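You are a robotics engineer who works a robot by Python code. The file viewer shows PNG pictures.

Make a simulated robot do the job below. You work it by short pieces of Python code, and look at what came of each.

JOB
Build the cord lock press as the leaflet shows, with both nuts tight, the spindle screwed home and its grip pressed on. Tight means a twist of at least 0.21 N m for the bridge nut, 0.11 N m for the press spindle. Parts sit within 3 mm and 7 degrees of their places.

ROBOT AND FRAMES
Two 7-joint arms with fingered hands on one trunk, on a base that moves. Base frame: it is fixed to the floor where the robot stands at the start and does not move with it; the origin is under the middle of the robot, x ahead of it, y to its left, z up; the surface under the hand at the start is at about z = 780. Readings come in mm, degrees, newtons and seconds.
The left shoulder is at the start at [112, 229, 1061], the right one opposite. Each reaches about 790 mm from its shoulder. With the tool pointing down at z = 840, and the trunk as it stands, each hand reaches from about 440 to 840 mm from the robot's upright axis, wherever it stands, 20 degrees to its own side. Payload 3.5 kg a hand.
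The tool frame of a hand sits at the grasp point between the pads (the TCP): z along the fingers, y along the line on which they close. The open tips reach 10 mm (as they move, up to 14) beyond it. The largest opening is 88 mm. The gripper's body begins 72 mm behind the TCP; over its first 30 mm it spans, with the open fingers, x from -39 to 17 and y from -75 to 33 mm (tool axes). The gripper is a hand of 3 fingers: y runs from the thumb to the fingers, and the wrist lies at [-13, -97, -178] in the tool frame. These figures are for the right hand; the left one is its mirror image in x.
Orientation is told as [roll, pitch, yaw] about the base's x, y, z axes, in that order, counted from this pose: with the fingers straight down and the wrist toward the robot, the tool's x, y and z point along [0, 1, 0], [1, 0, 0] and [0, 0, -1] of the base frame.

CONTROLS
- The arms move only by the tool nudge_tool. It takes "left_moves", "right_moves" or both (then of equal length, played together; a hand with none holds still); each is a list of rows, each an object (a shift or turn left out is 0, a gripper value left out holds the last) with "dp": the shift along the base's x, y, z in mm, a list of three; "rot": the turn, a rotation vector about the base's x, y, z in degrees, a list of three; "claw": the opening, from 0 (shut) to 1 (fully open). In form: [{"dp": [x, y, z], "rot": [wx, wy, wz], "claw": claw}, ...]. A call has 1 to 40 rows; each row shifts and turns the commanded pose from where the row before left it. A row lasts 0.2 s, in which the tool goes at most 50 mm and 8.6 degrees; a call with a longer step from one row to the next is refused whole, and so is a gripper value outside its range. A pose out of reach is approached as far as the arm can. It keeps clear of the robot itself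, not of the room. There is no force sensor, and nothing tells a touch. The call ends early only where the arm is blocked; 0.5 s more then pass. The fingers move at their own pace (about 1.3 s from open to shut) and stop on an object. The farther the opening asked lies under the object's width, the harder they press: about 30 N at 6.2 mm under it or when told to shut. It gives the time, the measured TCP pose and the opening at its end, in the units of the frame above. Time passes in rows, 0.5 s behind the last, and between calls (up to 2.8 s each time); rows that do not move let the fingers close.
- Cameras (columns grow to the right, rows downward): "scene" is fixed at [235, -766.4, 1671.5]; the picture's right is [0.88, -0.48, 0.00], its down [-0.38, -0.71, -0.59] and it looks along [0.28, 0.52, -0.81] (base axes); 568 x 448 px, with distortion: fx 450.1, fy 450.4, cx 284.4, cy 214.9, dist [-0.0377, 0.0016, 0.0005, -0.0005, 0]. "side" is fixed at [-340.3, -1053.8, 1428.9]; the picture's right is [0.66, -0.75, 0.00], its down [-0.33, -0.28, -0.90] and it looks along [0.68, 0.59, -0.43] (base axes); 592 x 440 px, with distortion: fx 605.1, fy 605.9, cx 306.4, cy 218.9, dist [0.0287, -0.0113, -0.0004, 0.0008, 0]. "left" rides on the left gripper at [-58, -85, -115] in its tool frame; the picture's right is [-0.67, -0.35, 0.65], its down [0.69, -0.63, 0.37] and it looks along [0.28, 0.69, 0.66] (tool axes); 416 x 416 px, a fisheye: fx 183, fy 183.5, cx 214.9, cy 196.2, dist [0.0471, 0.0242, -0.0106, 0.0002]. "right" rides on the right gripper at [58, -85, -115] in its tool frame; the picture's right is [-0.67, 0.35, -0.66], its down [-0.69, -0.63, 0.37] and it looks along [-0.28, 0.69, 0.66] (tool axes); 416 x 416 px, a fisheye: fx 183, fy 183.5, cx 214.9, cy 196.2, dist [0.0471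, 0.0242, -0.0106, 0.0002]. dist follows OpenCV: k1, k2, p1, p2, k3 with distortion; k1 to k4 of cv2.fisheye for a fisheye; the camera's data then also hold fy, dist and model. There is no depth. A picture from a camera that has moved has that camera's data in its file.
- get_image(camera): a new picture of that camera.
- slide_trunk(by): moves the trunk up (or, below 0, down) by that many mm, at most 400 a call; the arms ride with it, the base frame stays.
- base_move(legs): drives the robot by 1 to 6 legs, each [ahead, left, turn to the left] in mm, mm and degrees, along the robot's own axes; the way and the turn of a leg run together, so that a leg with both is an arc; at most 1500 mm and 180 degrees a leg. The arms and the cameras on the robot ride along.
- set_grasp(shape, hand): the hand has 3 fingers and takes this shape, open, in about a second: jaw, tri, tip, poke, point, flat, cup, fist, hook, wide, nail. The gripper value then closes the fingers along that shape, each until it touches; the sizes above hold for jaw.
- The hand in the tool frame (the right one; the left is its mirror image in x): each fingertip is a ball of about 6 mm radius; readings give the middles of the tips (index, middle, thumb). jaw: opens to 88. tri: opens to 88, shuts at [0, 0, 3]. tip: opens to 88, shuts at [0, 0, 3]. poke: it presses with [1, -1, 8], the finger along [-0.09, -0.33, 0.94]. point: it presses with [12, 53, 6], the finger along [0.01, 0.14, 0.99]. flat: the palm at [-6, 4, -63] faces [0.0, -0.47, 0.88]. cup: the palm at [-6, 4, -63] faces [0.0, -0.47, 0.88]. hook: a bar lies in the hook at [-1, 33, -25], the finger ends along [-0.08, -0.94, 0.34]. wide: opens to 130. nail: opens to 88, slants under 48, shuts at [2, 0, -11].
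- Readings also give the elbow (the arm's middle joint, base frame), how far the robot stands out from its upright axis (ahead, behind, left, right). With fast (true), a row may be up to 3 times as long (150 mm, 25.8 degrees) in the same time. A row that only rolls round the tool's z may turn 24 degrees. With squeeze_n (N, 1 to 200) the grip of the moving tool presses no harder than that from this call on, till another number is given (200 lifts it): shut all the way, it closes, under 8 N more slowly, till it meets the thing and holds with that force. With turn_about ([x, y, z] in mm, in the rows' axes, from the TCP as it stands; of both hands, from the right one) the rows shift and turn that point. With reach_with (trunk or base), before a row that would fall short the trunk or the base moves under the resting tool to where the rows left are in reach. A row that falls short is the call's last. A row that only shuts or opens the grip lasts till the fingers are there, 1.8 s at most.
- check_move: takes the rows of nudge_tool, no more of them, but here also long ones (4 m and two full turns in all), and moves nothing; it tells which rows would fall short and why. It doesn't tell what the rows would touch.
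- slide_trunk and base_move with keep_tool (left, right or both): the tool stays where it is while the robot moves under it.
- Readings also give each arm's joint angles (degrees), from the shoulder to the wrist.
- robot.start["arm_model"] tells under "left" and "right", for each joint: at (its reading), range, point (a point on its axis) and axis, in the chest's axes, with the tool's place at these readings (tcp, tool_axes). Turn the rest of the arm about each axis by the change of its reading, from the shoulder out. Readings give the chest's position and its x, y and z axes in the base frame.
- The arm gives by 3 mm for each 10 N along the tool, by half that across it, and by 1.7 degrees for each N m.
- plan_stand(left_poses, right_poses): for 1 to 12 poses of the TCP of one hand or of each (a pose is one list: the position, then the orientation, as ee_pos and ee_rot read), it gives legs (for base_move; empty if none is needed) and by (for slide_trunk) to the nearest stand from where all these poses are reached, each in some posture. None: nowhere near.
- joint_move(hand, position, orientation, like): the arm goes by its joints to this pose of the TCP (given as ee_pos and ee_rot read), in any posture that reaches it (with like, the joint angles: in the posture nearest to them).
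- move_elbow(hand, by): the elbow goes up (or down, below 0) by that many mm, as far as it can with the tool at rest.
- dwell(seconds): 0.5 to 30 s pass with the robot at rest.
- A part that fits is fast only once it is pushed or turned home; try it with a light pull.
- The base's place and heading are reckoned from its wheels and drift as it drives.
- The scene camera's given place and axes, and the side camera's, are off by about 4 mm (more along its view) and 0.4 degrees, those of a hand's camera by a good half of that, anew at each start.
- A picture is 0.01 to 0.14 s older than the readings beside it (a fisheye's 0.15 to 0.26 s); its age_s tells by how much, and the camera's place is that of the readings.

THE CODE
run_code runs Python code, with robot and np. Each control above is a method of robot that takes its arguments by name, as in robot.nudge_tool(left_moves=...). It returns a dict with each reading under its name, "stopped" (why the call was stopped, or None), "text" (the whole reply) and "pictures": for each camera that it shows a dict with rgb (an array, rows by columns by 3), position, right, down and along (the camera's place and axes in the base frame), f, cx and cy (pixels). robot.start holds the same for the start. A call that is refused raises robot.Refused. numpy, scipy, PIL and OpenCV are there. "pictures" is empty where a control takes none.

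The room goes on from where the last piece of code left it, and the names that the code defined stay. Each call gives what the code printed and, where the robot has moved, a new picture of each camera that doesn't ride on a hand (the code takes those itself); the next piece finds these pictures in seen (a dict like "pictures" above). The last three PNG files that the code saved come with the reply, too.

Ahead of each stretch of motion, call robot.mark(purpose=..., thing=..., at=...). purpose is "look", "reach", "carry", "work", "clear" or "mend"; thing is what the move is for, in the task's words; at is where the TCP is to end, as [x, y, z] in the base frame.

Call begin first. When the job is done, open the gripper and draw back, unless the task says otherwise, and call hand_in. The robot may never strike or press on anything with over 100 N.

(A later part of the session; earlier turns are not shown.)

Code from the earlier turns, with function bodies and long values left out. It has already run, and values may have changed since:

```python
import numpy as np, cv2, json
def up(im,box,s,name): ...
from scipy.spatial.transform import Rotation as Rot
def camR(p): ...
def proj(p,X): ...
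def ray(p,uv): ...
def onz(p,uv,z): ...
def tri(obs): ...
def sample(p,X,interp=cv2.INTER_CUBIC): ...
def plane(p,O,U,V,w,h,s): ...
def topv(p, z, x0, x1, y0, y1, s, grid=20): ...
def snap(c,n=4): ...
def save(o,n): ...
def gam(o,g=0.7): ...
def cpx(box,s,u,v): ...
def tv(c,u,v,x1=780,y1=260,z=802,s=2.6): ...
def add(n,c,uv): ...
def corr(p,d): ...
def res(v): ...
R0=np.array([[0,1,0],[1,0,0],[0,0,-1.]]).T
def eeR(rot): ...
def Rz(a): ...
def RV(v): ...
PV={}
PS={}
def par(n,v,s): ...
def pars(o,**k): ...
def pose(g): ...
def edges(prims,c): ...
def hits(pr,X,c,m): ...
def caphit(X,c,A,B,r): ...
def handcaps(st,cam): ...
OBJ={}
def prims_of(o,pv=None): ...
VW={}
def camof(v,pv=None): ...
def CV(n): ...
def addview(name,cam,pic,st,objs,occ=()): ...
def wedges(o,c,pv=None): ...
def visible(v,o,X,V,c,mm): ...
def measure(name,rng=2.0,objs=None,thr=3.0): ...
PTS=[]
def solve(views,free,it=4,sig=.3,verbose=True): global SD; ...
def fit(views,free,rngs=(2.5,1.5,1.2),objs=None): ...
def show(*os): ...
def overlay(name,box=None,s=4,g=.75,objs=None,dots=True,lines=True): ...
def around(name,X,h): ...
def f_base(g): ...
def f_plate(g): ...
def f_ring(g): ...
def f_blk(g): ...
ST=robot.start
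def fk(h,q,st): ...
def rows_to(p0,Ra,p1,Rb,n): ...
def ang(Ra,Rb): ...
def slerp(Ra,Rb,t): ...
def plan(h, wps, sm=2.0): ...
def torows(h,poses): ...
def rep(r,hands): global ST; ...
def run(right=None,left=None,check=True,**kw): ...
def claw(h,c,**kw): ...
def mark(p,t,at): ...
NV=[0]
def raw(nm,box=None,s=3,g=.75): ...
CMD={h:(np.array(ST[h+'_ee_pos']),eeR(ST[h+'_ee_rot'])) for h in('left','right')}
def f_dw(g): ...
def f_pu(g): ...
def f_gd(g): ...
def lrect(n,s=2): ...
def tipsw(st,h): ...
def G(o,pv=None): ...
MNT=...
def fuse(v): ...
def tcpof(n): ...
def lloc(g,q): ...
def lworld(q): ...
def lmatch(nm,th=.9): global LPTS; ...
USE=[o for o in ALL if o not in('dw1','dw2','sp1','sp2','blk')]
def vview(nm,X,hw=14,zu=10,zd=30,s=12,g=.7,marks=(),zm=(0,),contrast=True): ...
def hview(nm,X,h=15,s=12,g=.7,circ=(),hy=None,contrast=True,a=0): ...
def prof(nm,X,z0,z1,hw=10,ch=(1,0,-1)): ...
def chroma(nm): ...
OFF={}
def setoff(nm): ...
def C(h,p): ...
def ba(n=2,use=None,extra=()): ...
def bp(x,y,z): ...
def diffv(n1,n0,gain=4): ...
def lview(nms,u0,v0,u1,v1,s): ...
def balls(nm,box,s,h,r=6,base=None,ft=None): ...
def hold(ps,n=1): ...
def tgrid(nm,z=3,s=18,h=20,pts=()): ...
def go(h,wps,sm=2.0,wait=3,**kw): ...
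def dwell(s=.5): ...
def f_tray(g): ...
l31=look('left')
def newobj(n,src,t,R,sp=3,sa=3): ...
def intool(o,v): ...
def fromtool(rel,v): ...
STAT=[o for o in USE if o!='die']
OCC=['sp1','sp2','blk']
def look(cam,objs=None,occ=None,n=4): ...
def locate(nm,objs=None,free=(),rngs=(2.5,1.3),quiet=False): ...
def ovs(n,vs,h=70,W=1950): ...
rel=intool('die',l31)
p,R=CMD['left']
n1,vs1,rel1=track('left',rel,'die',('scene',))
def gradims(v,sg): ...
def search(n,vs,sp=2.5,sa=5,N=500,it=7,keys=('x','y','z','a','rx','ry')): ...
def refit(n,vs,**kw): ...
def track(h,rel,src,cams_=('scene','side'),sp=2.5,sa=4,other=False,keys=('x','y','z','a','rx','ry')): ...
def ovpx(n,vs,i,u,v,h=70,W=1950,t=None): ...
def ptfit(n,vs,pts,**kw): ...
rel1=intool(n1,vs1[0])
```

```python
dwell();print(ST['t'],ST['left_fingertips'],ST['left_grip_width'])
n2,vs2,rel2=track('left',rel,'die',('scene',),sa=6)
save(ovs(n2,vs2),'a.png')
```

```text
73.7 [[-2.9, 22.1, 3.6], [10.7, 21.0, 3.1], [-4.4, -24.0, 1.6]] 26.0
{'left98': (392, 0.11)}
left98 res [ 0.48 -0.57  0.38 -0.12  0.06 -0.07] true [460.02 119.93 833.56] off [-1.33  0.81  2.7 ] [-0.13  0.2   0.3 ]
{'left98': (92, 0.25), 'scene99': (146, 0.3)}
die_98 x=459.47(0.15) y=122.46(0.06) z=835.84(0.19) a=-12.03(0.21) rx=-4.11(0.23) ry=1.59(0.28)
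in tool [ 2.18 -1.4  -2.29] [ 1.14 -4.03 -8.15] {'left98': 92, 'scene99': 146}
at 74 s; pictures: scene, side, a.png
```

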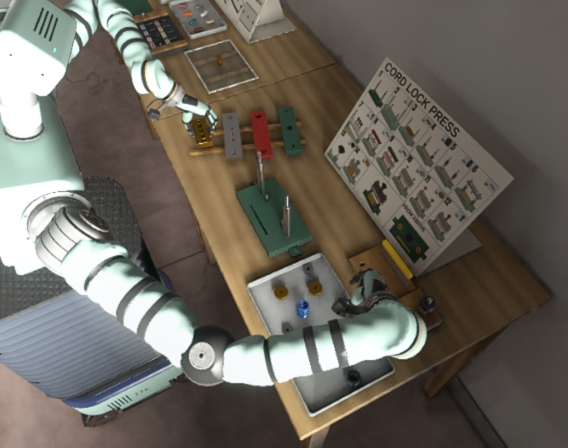

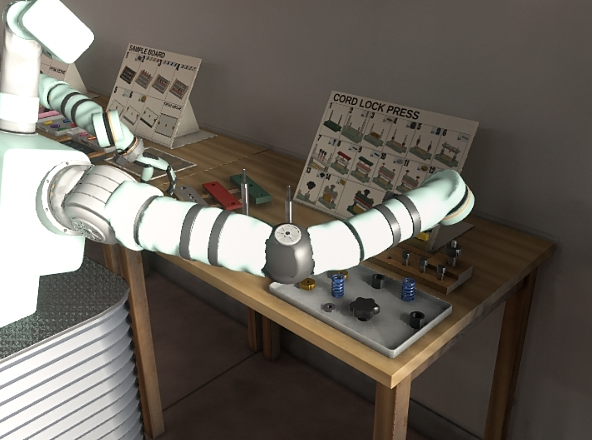

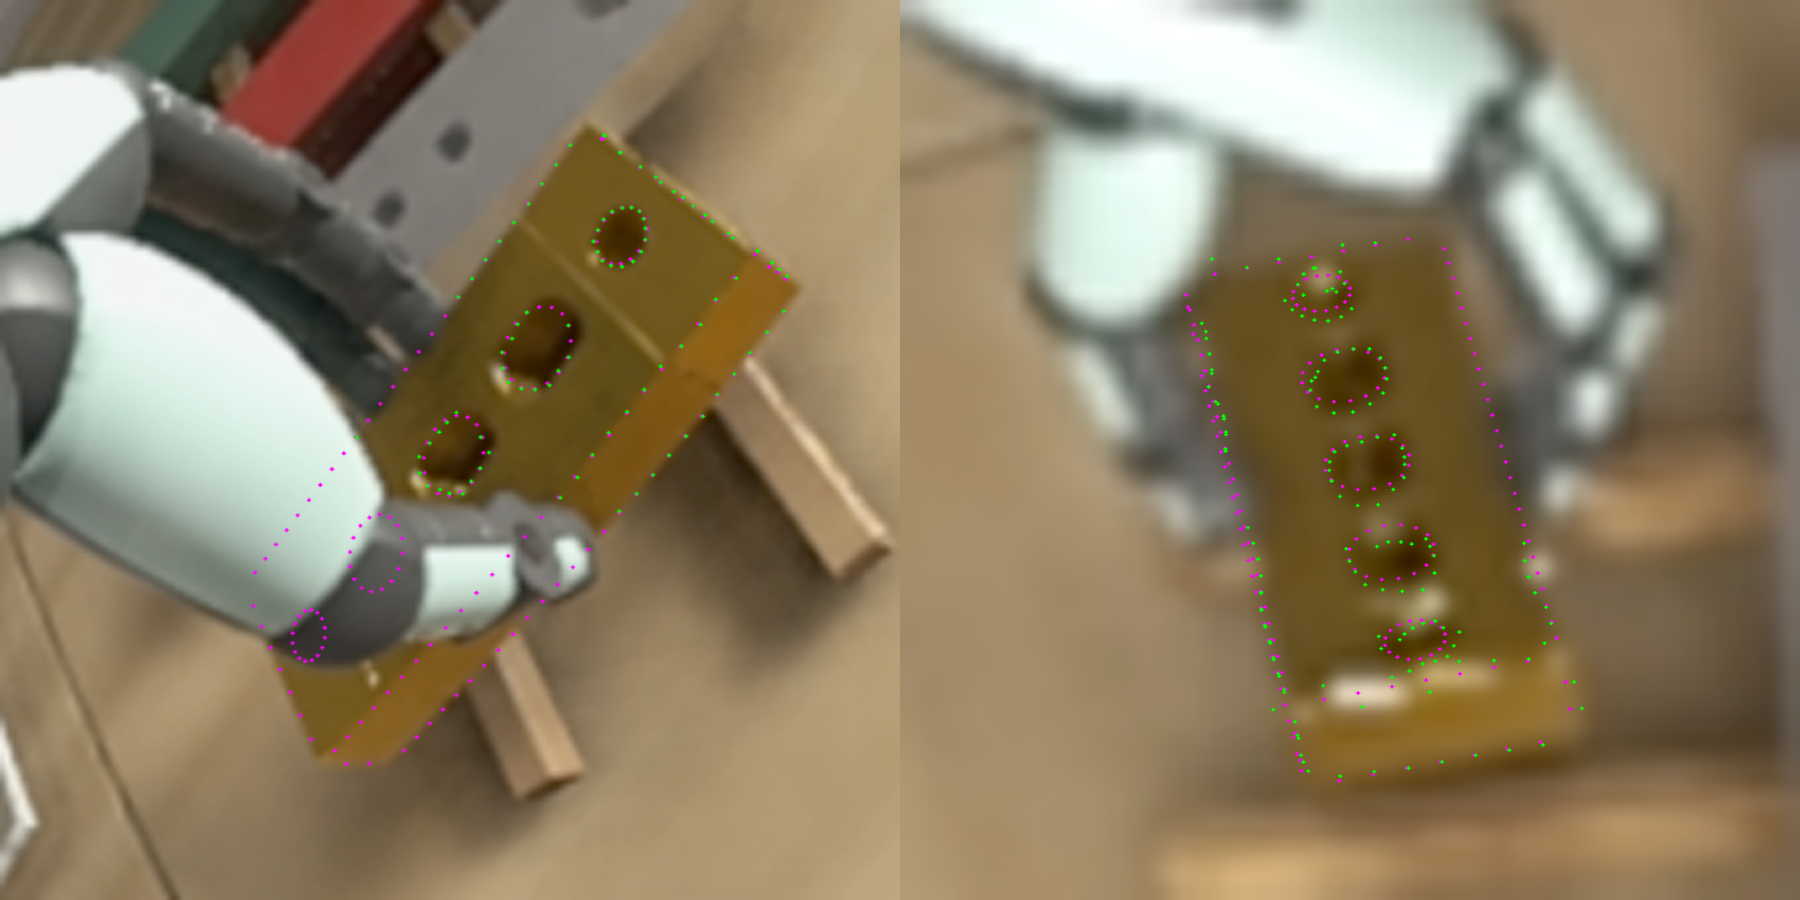

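```python
def sep(n,vs):
    keep={k:PV[n+'.'+k] for k in('x','y','z','a','rx','ry')};out=[]
    for w in vs:
        search(n,[w],sp=.7,sa=3,N=300,it=6);out.append(np.array([PV[n+'.'+k] for k in keep]))
        for k,x in keep.items(): PV[n+'.'+k]=x
    print(*[(w,o) for w,o in zip(vs,out)])
sep(n2,vs2)
ims=[]
for i in range(2):
    dwell();print(ST['t'],ST['left_fingertips'],ST['left_grip_width'])
    n2,vs2,rel2=track('left',rel2,'die',('scene',),sa=7);sep(n2,vs2);ims.append(ovs(n2,vs2,W=1400))
save(np.vstack(ims),'a.png')
```

```text
('left98', array([459.69, 121.95, 835.25,  -9.62,  -1.18,   0.63])) ('scene99', array([459.83, 122.39, 835.83, -12.53,  -6.47,   0.9 ]))
74.2 [[-2.2, 22.0, 2.3], [8.7, 20.9, 2.8], [-3.3, -23.9, 2.5]] 26.0
{'left100': (395, 0.12)}
left100 res [ 0.48 -0.62  0.34 -0.12  0.06 -0.07] true [460.02 119.88 833.47] off [-1.33  0.76  2.61] [-0.13  0.2   0.3 ]
{'left100': (90, 0.22), 'scene101': (146, 0.26)}
die_100 x=459.65(0.16) y=122.57(0.06) z=835.46(0.19) a=-11.79(0.22) rx=-5.20(0.23) ry=1.49(0.26)
in tool [ 2.4  -1.28 -1.99] [ 0.95 -5.12 -8.39] {'left100': 90, 'scene101': 146}
('left100', array([459.7 , 121.97, 834.84,  -8.45,  -1.91,   0.73])) ('scene101', array([460.08, 122.5 , 835.24, -11.68,  -6.95,  -0.35]))
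74.7 [[-2.2, 22.0, 2.3], [8.9, 22.5, 2.8], [-0.7, -23.9, 2.1]] 25.9
{'left102': (398, 0.12)}
left102 res [ 0.47 -0.59  0.34 -0.12  0.06 -0.07] true [460.01 119.91 833.46] off [-1.34  0.79  2.6 ] [-0.14  0.2   0.3 ]
{'left102': (92, 0.29), 'scene103': (143, 0.33)}
die_102 x=459.84(0.15) y=123.15(0.06) z=835.92(0.19) a=-12.77(0.22) rx=-3.94(0.24) ry=1.68(0.27)
in tool [ 2.97 -1.28 -2.47] [ 1.26 -3.85 -7.41] {'left102': 92, 'scene103': 143}
('left102', array([459.86, 122.55, 834.93, -10.13,  -1.72,   0.74])) ('scene103', array([460.43, 123.27, 835.98, -14.93,  -6.81,  -0.74]))
at 75 s; pictures: scene, side, a.png
```

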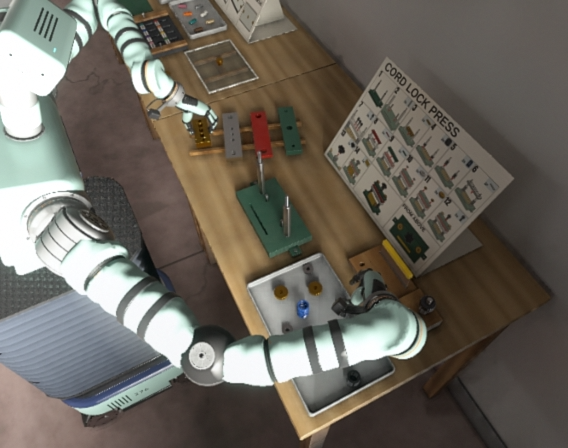

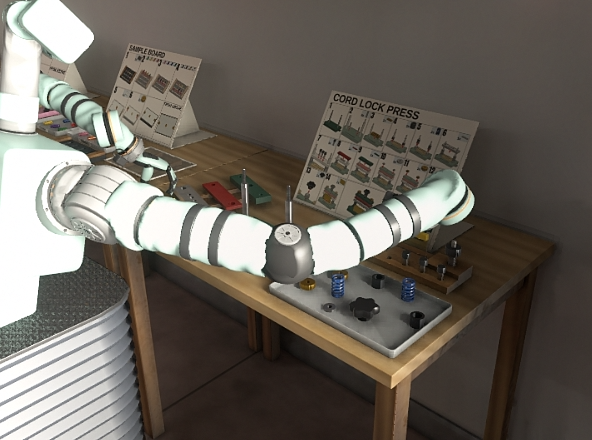

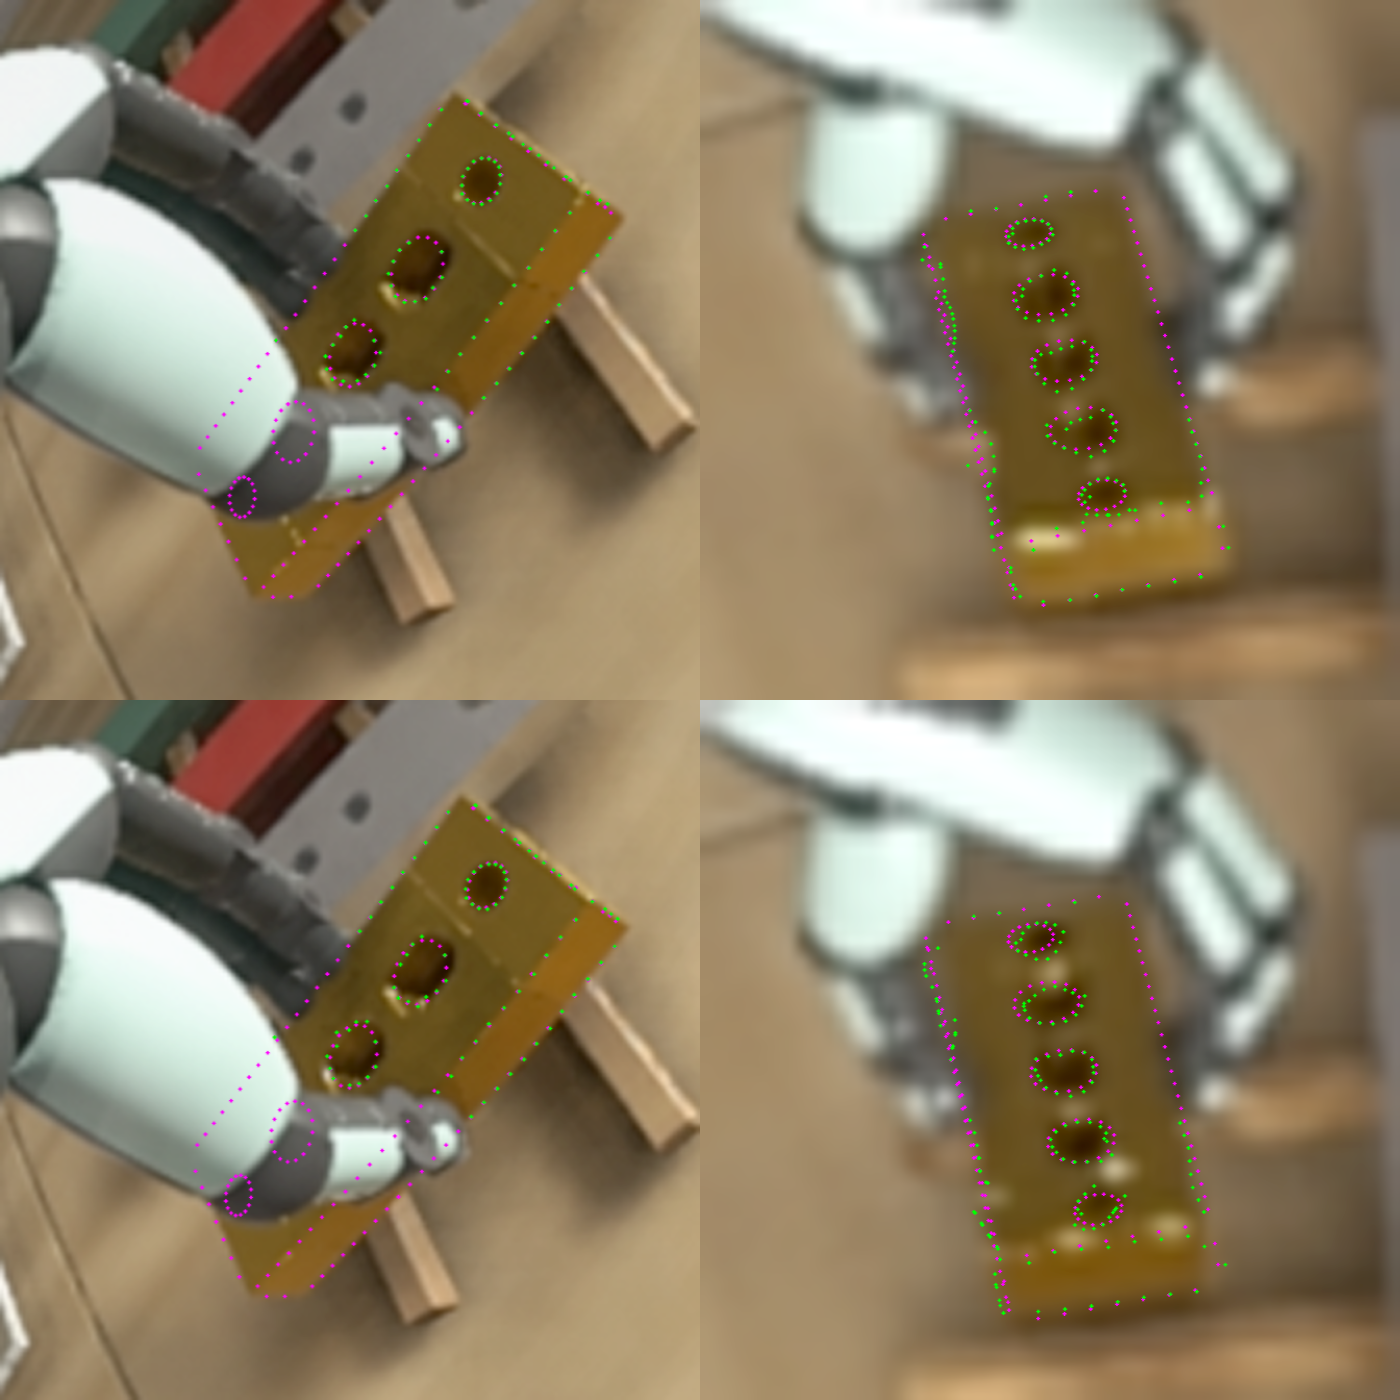

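```python
def aim(h,rel,t,Ro):
    R=Ro@rel[1].T;p=np.array(t,float)-R@rel[0]
    return p-OFF[h][0],OFF[h][1].T@R
RB=Rz(PV['base.a'])
pt,Rt=aim('left',rel2,bp(0,0,20+16+6),RB);print(pt,Rot.from_matrix(Rt@R0.T).as_euler('xyz',degrees=True))
p,R=CMD['left']
go('left',[(p+[-4,-8,30],R,14),([440,10,872],Rt,28),([440,-170,868],Rt,30),([470,pt[1],856],Rt,22),(pt+[0,0,4],Rt,14),(pt,Rt,6)],sm=2.5)
n3,vs3,rel3=track('left',rel2,'die',('scene',),sa=6,other=True)
print(bp(0,0,42),PV['base.a'])
save(ovs(n3,vs3),'a.png')
```

```text
[ 517.77 -196.14  840.63] [ 4.09 -1.19 -9.99]
t 79.7 left [516.5, -196.2, 841.1] [4.1, -1.2, -10.0] err [-1.27 -0.06  0.47] [ 0.01 -0.01 -0.01] w 25.8 [[-2.2, 22.0, 2.3], [10.3, 21.6, 4.0], [-0.3, -24.7, 2.4]]
{'left104': (586, 0.2)}
left104 res [ 0.63  0.23  1.09  0.01 -0.05  0.17] true [ 517.39 -195.67  841.77] off [-0.37  0.48  1.14] [-0.07 -0.07  0.2 ]
{'right106': (624, 0.22)}
right106 res [-0.92  1.26 -0.14 -0.01  0.02 -0.01] true [ 527.63 -483.6   879.68] off [-2.37  1.4  -0.32] [-0.11  0.02 -0.14]
{'left104': (85, 0.34), 'scene105': (80, 0.14), 'right106': (59, 0.24)}
die_104 x=516.79(0.15) y=-191.86(0.08) z=843.73(0.19) a=-6.38(0.20) rx=-4.92(0.25) ry=0.49(0.30)
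in tool [ 3.78 -1.19 -1.72] [ 1.73 -8.92 -3.4 ] {'left104': 85, 'scene105': 80, 'right106': 59}
[ 515.59 -192.37  845.88] -2.2321508722154837
at 80 s; pictures: scene, side, a.png
```

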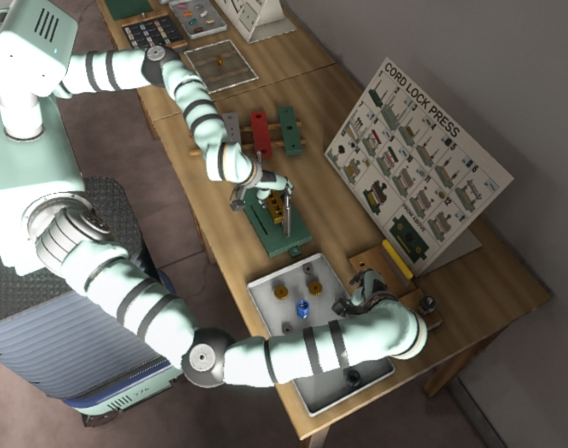

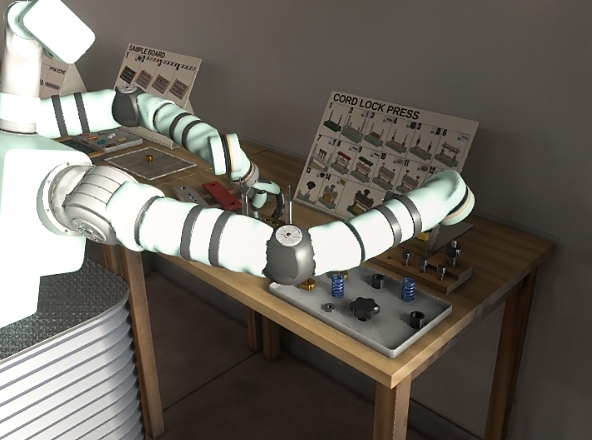

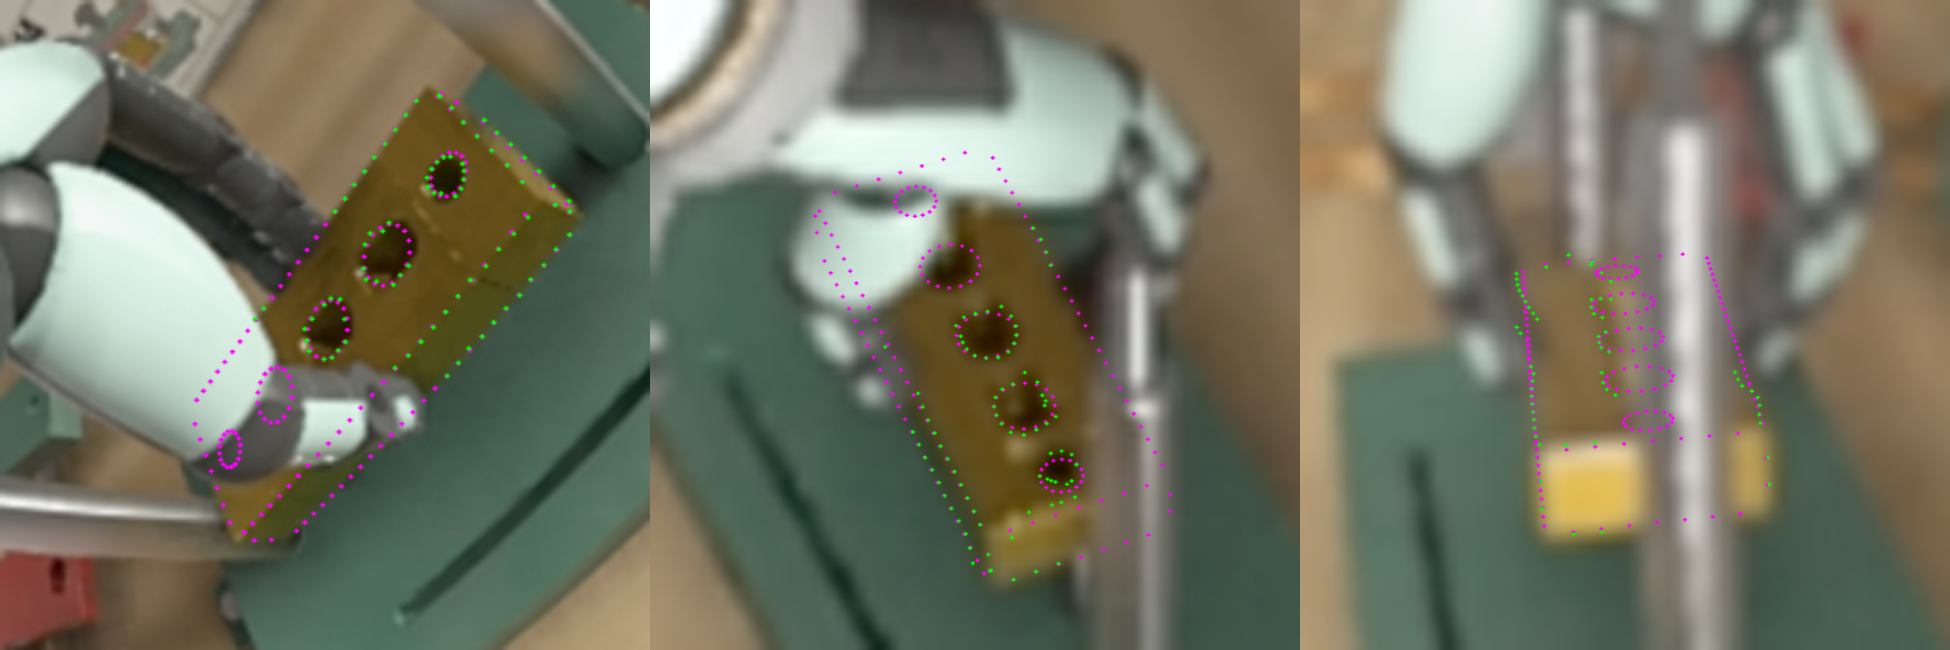

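```python
def f_die(g):
    pr=[('box',-g['W']/2,g['W']/2,-g['L']/2,g['L']/2,-g['H'],0,dict(n=(9,26,3),bot=1))]
    for sg in(1,-1): pr.append(('hole',0,sg*g['sp']/2,g['r'],0,dict(nc=12)))
    return pr
OBJ[n3]=(f_die,'S_die')
for w in vs3: VW[w]['meas'].pop(n3,None)
rel3=refit(n3,vs3,sp=1.5,sa=3)
sep(n3,vs3)
t=pose(G(n3))[0]
save(overlay(vs3[0],around(vs3[0],t,85),8,objs=[n3,'base']),'a.png');save(np.hstack([overlay(w,around(w,t,30),14,objs=[n3]) for w in vs3[1:]]),'b.png')
t,R=pose(G(n3));tb,Rb=pose(G('base'))
for s in(1,-1): print(Rb.T@(t+R@[0,42*s,-16]-tb))
```

```text
{'left104': (65, 0.25), 'scene105': (47, 0.09), 'right106': (48, 0.26)}
die_104 x=517.07(0.16) y=-192.05(0.07) z=843.40(0.21) a=-6.81(0.19) rx=-5.49(0.24) ry=0.63(0.32)
in tool [ 3.62 -0.9  -1.4 ] [ 1.86 -9.51 -2.97] {'left104': 65, 'scene105': 47, 'right106': 48}
('left104', array([ 516.93, -191.97,  843.09,   -6.68,   -5.76,   -1.06])) ('scene105', array([ 517.11, -191.91,  843.52,   -7.12,   -8.49,    0.33])) ('right106', array([ 516.41, -191.66,  843.65,   -6.54,   -4.38,    0.43]))
[ 4.48 40.54 19.58]
[ -2.15 -42.81  27.62]
at 80 s; pictures: a.png, b.png
```

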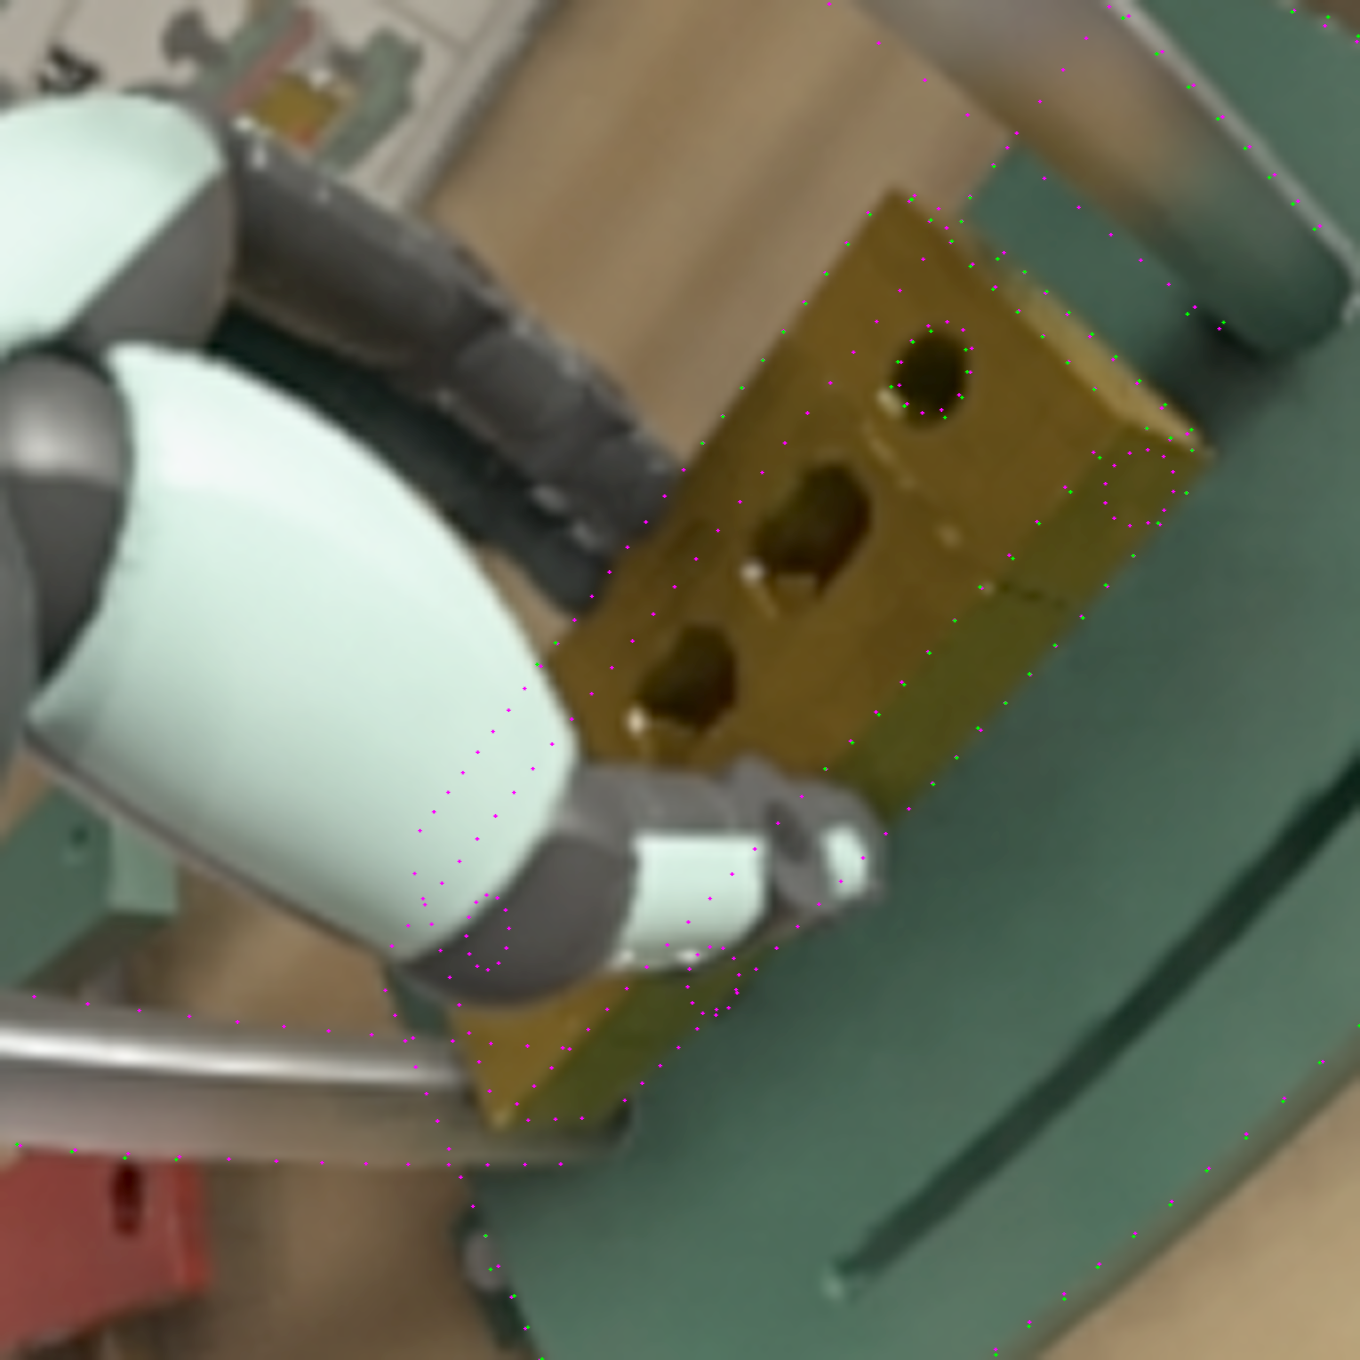

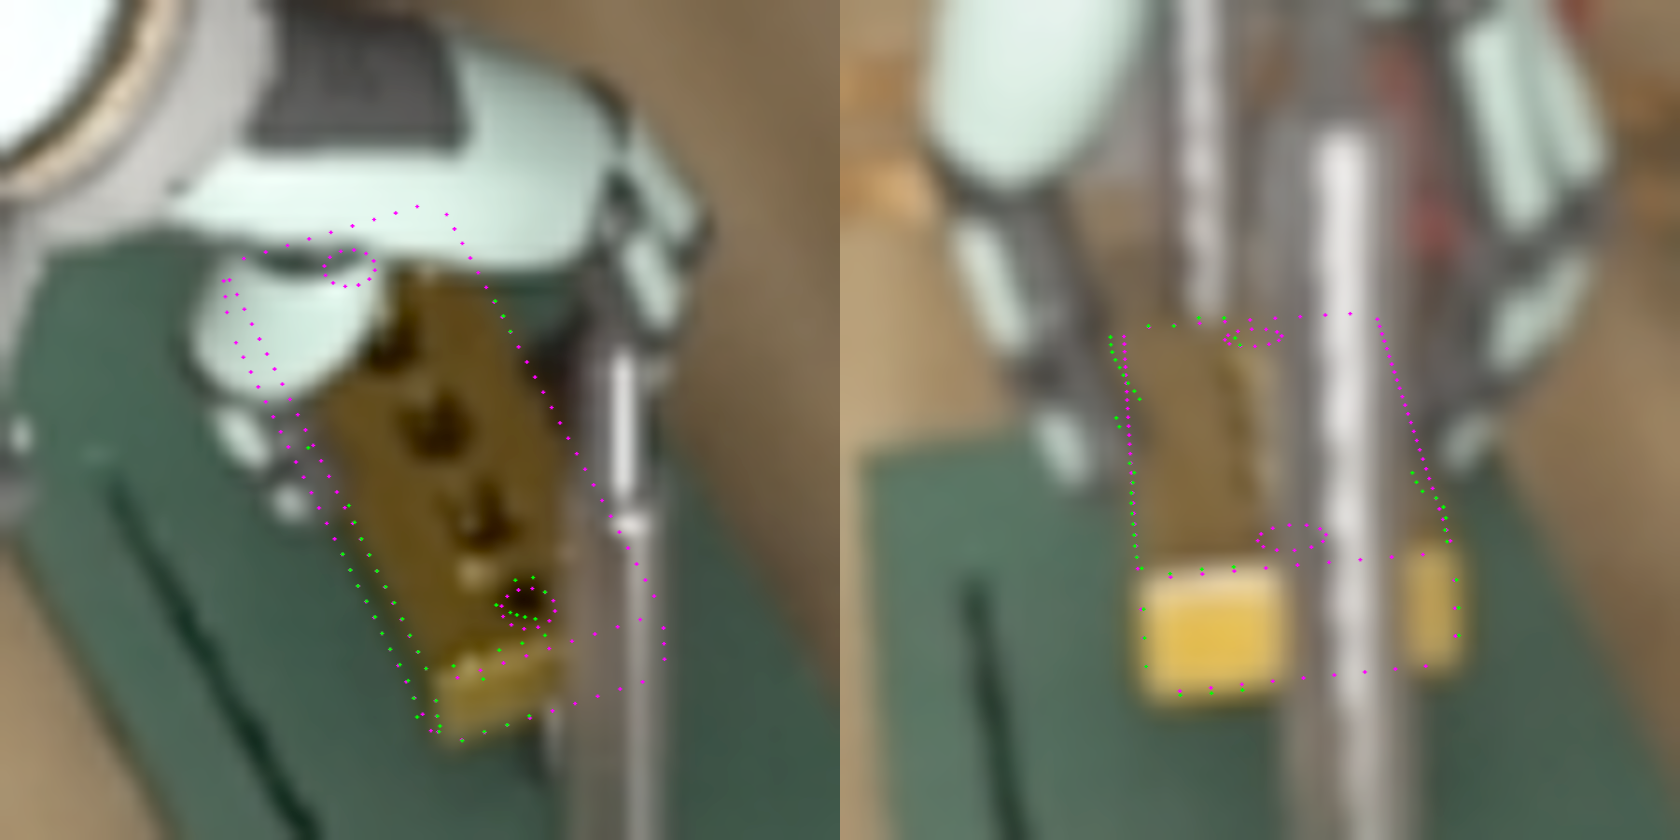

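```python
OBJ['dieS']=(f_die,'S_die')
def holes(n,s,H):
    t,R=pose(G(n));tb,Rb=pose(G('base'))
    print('holes',*[Rb.T@(t+R@[0,s*k,-H]-tb)-[0,s*k,0] for k in(1,-1)],'yaw',round(PV[n+'.a']-PV['base.a'],2))
setoff(vs3[0])
pt,Rt=aim('left',rel3,bp(0,0,20+16+3),RB@RV([0.5,0,0.3]));print(pt,Rot.from_matrix(Rt@R0.T).as_euler('xyz',degrees=True))
p,R=CMD['left']
go('left',[((p+pt)/2+[0,0,1.5],slerp(R,Rt,.5),5,None,2.5),(pt,Rt,5,None,2.5)],sm=1)
n4,vs4,rel4=track('left',rel3,'dieS',('scene',),sa=4,other=True);holes(n4,42,16)
save(ovs(n4,vs4),'a.png')
```

```text
true [ 517.39 -195.67  841.77] off [-0.37  0.48  1.14] [-0.07 -0.07  0.2 ]
[ 516.62 -196.23  839.75] [10.12 -1.5  -5.27]
t 81.9 left [515.5, -196.2, 840.7] [10.3, -1.3, -5.6] err [-1.12  0.03  0.95] [ 0.2   0.19 -0.33] w 25.9 [[-6.9, 21.0, 3.0], [9.3, 22.7, 4.1], [5.3, -23.7, 2.7]]
{'left107': (464, 0.24)}
left107 res [ 1.    0.75  0.64 -0.09  0.09  0.07] true [ 516.28 -194.49  841.38] off [-0.34  1.75  1.63] [ 0.07  0.24 -0.29]
{'right109': (604, 0.21)}
right109 res [-0.7   1.34 -0.24 -0.01  0.03 -0.02] true [ 527.81 -483.53  879.68] off [-2.19  1.47 -0.32] [-0.12  0.03 -0.14]
{'left107': (67, 0.27), 'scene108': (44, 0.5), 'right109': (35, 0.19)}
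dieS_107 x=516.70(0.17) y=-190.07(0.08) z=842.47(0.24) a=-10.95(0.18) rx=-1.23(0.26) ry=1.62(0.31)
in tool [ 4.56  0.02 -0.29] [  2.45 -11.37   5.63] {'left107': 67, 'scene108': 44, 'right109': 35}
holes [ 6.87  1.57 21.7 ] [-5.83  2.56 23.51] yaw -8.72
at 82 s; pictures: scene, side, a.png
```

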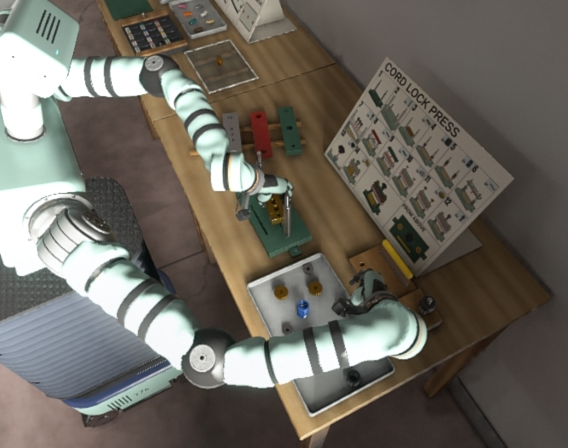

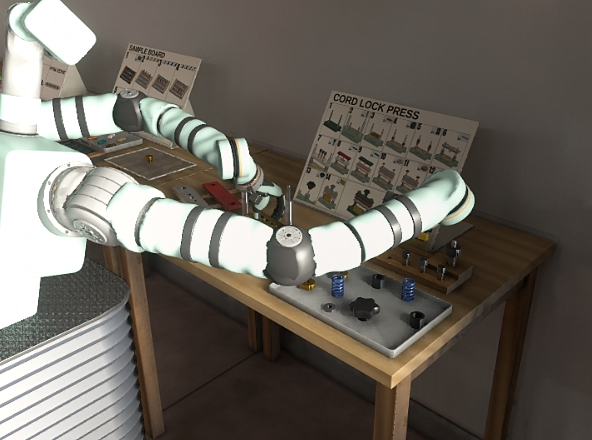

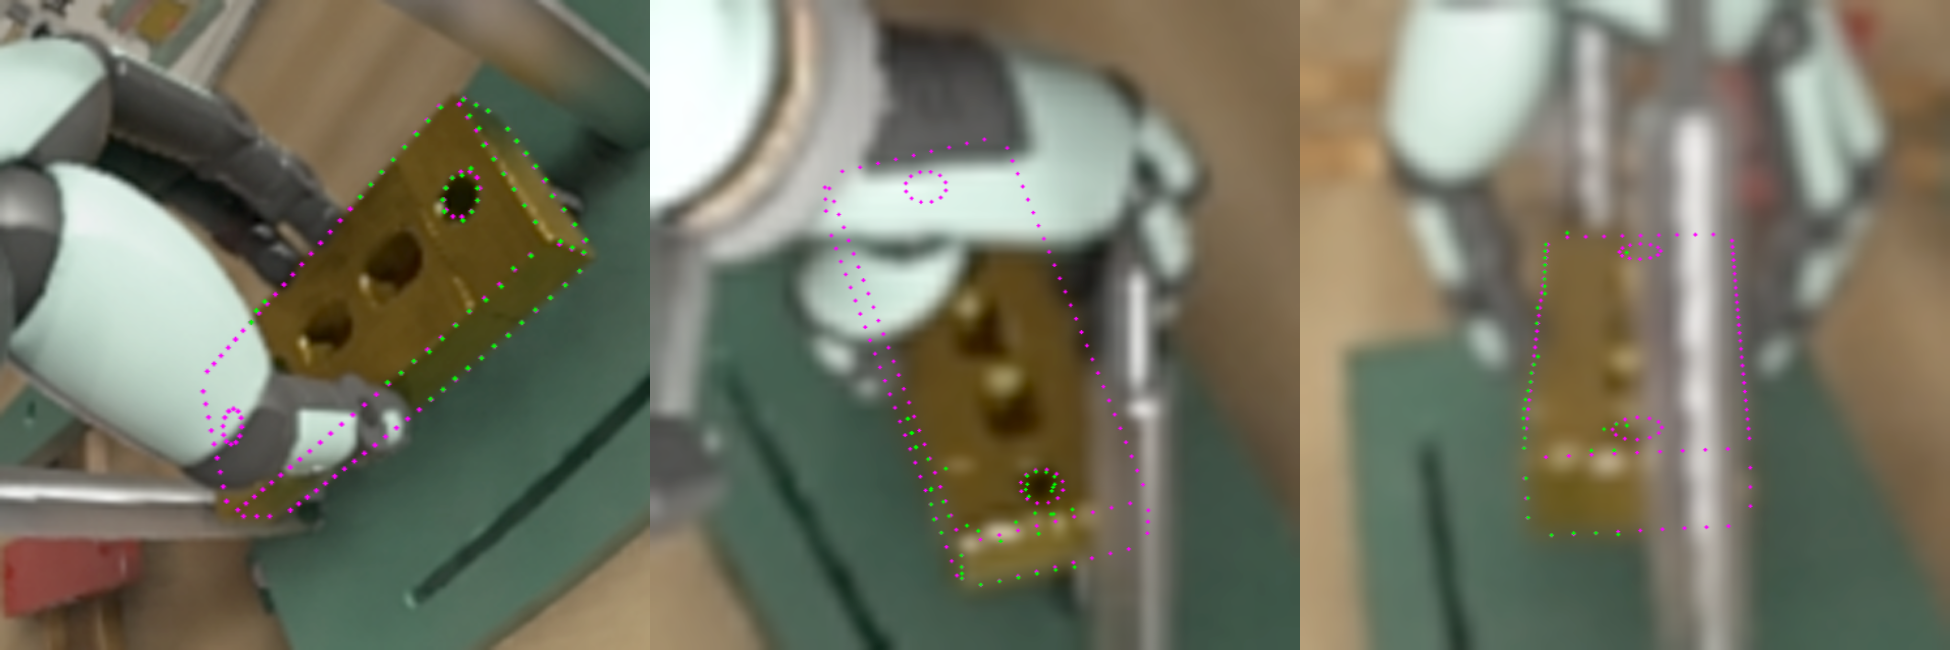

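```python
setoff(vs4[0])
p,R=CMD['left'];Rt=Rz(4.0)@RV([1.5,-1,0])@R;pt=p+[-0.6,-1.8,1.5]
r=run(left=hold([[(p+pt)/2,slerp(R,Rt,.5),None],[pt,Rt,None]],3),check=False,squeeze_n=14)
n5,vs5,rel5=track('left',rel4,'dieS',('scene',),sa=6,other=True);holes(n5,42,16);sep(n5,vs5)
save(ovs(n5,vs5),'a.png')
```

```text
true [ 516.28 -194.49  841.38] off [-0.34  1.75  1.63] [ 0.07  0.24 -0.29]
t 83.3 left [513.9, -197.9, 841.7] [11.9, -2.2, -1.3] err [-2.12  0.13  0.45] [0.2  0.16 0.03] w 30.8 [[-7.5, 22.6, 3.9], [10.5, 21.8, 2.4], [-0.6, -23.5, 3.0]]
{'left110': (434, 0.24)}
left110 res [ 1.03  0.77  0.88 -0.01 -0.03  0.15] true [ 514.6  -197.    842.85] off [-1.42  1.03  1.6 ] [0.13 0.1  0.18]
{'right112': (609, 0.21)}
right112 res [-1.05  1.57  0.14 -0.04 -0.   -0.01] true [ 527.5  -483.39  879.96] off [-2.5   1.61 -0.04] [-0.14  0.01 -0.14]
{'left110': (60, 0.26), 'scene111': (30, 0.25), 'right112': (61, 0.39)}
dieS_110 x=514.59(0.19) y=-196.16(0.10) z=843.06(0.23) a=-1.53(0.21) rx=-4.52(0.25) ry=2.59(0.32)
in tool [ 0.86 -0.02 -0.04] [  4.83 -16.34   0.81] {'left110': 60, 'scene111': 30, 'right112': 61}
holes [-2.15 -5.23 19.95] [-0.98 -4.97 26.56] yaw 0.7
('left110', array([ 514.91, -196.13,  842.56,   -2.72,   -5.67,    2.1 ])) ('scene111', array([ 514.53, -196.08,  843.11,   -3.77,   -6.23,    0.71])) ('right112', array([ 513.98, -196.04,  843.03,   -3.11,   -4.38,    1.34]))
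at 83 s; pictures: scene, side, a.png
```

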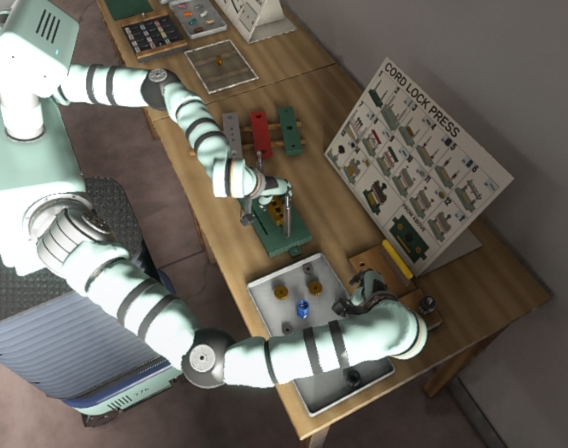

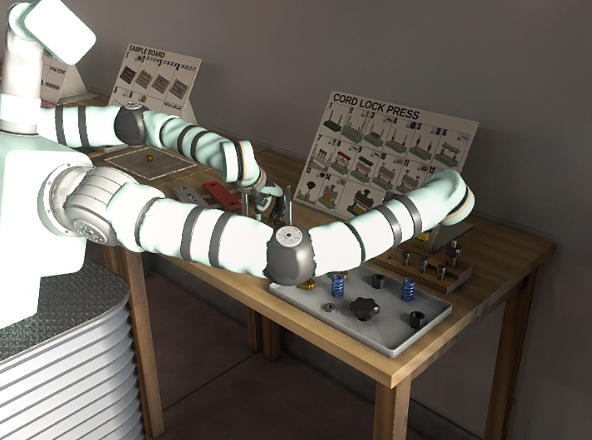

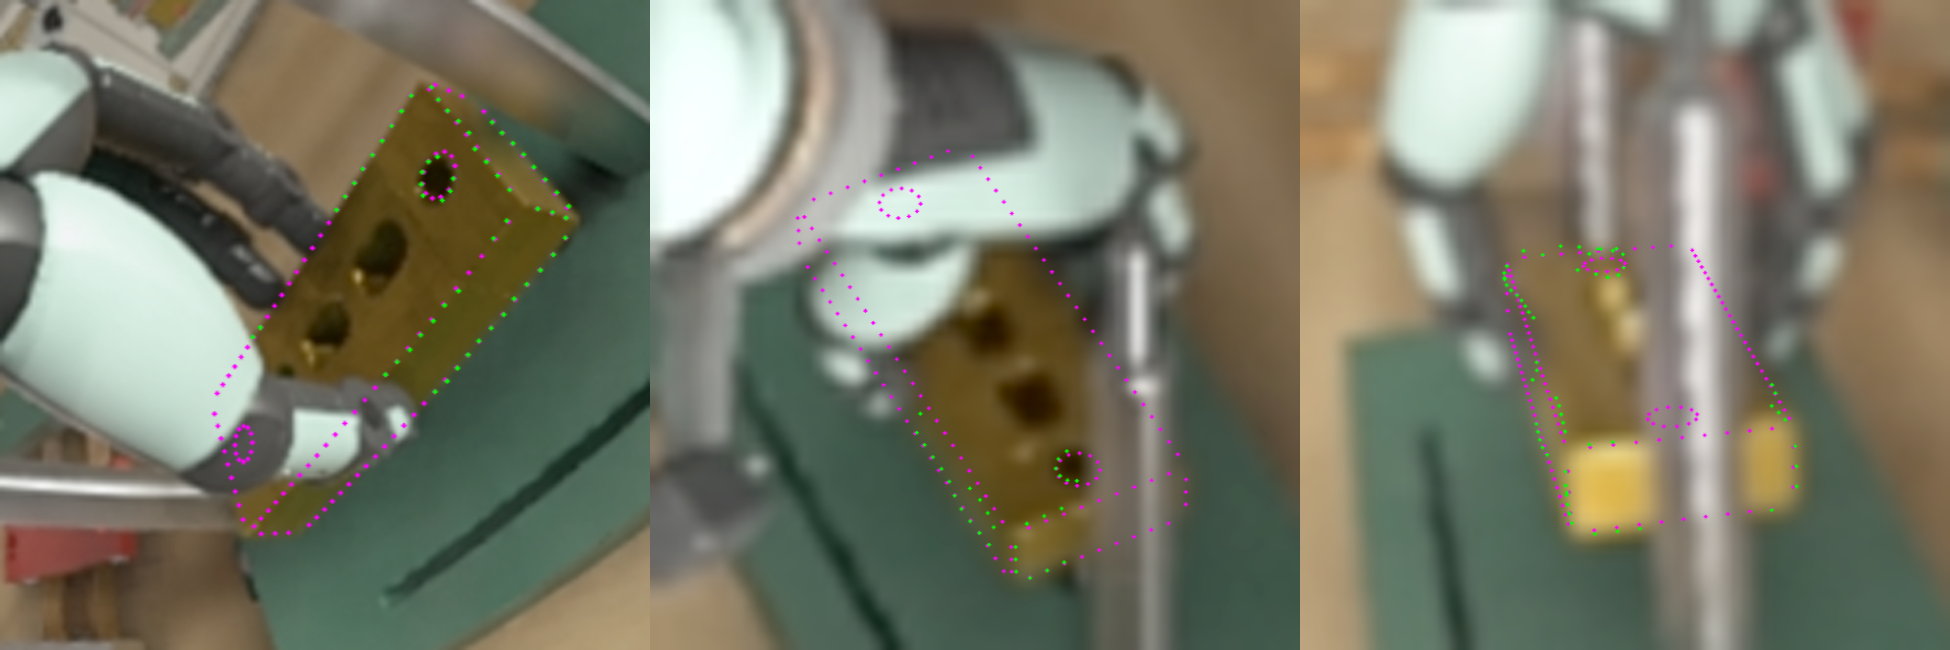

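```python
p,R=CMD['left'];Rt=Rz(-0.3)@RV([0,-2.2,0])@R;pt=p+[1.1,4.8,-0.5]
r=run(left=hold([[p+(pt-p)*.35,slerp(R,Rt,.4),None],[p+(pt-p)*.75,slerp(R,Rt,.8),None],[pt,Rt,None],[pt+[0,0,-1.5],Rt,None]],2),check=False)
n6,vs6,rel6=track('left',rel5,'dieS',('scene',),sa=4,other=True);holes(n6,42,16)
save(ovs(n6,vs6),'a.png')
```

```text
t 85.2 left [515.9, -192.1, 840.2] [11.8, -4.4, -1.7] err [-1.22  1.13  0.95] [ 0.05  0.16 -0.07] w 30.8 [[-7.5, 22.6, 3.9], [9.8, 21.2, 3.5], [-0.6, -23.5, 3.0]]
{'left113': (440, 0.22)}
left113 res [ 1.35  0.38  0.18 -0.1   0.03  0.11] true [ 517.25 -191.87  840.92] off [0.13 1.37 1.66] [-0.07  0.2   0.04]
{'right115': (622, 0.21)}
right115 res [-0.9   1.26 -0.17 -0.02  0.02 -0.01] true [ 527.65 -483.6   879.7 ] off [-2.35  1.4  -0.3 ] [-0.12  0.03 -0.14]
{'left113': (69, 0.22), 'scene114': (31, 0.56), 'right115': (52, 0.42)}
dieS_113 x=517.19(0.20) y=-190.95(0.08) z=840.73(0.21) a=-2.31(0.17) rx=-9.89(0.18) ry=1.45(0.24)
in tool [ 0.86 -0.1   0.36] [  5.82 -21.58   0.96] {'left113': 69, 'scene114': 31, 'right115': 52}
holes [ 1.1  -1.89 13.88] [ 1.17 -0.64 28.31] yaw -0.08
at 85 s; pictures: scene, side, a.png
```

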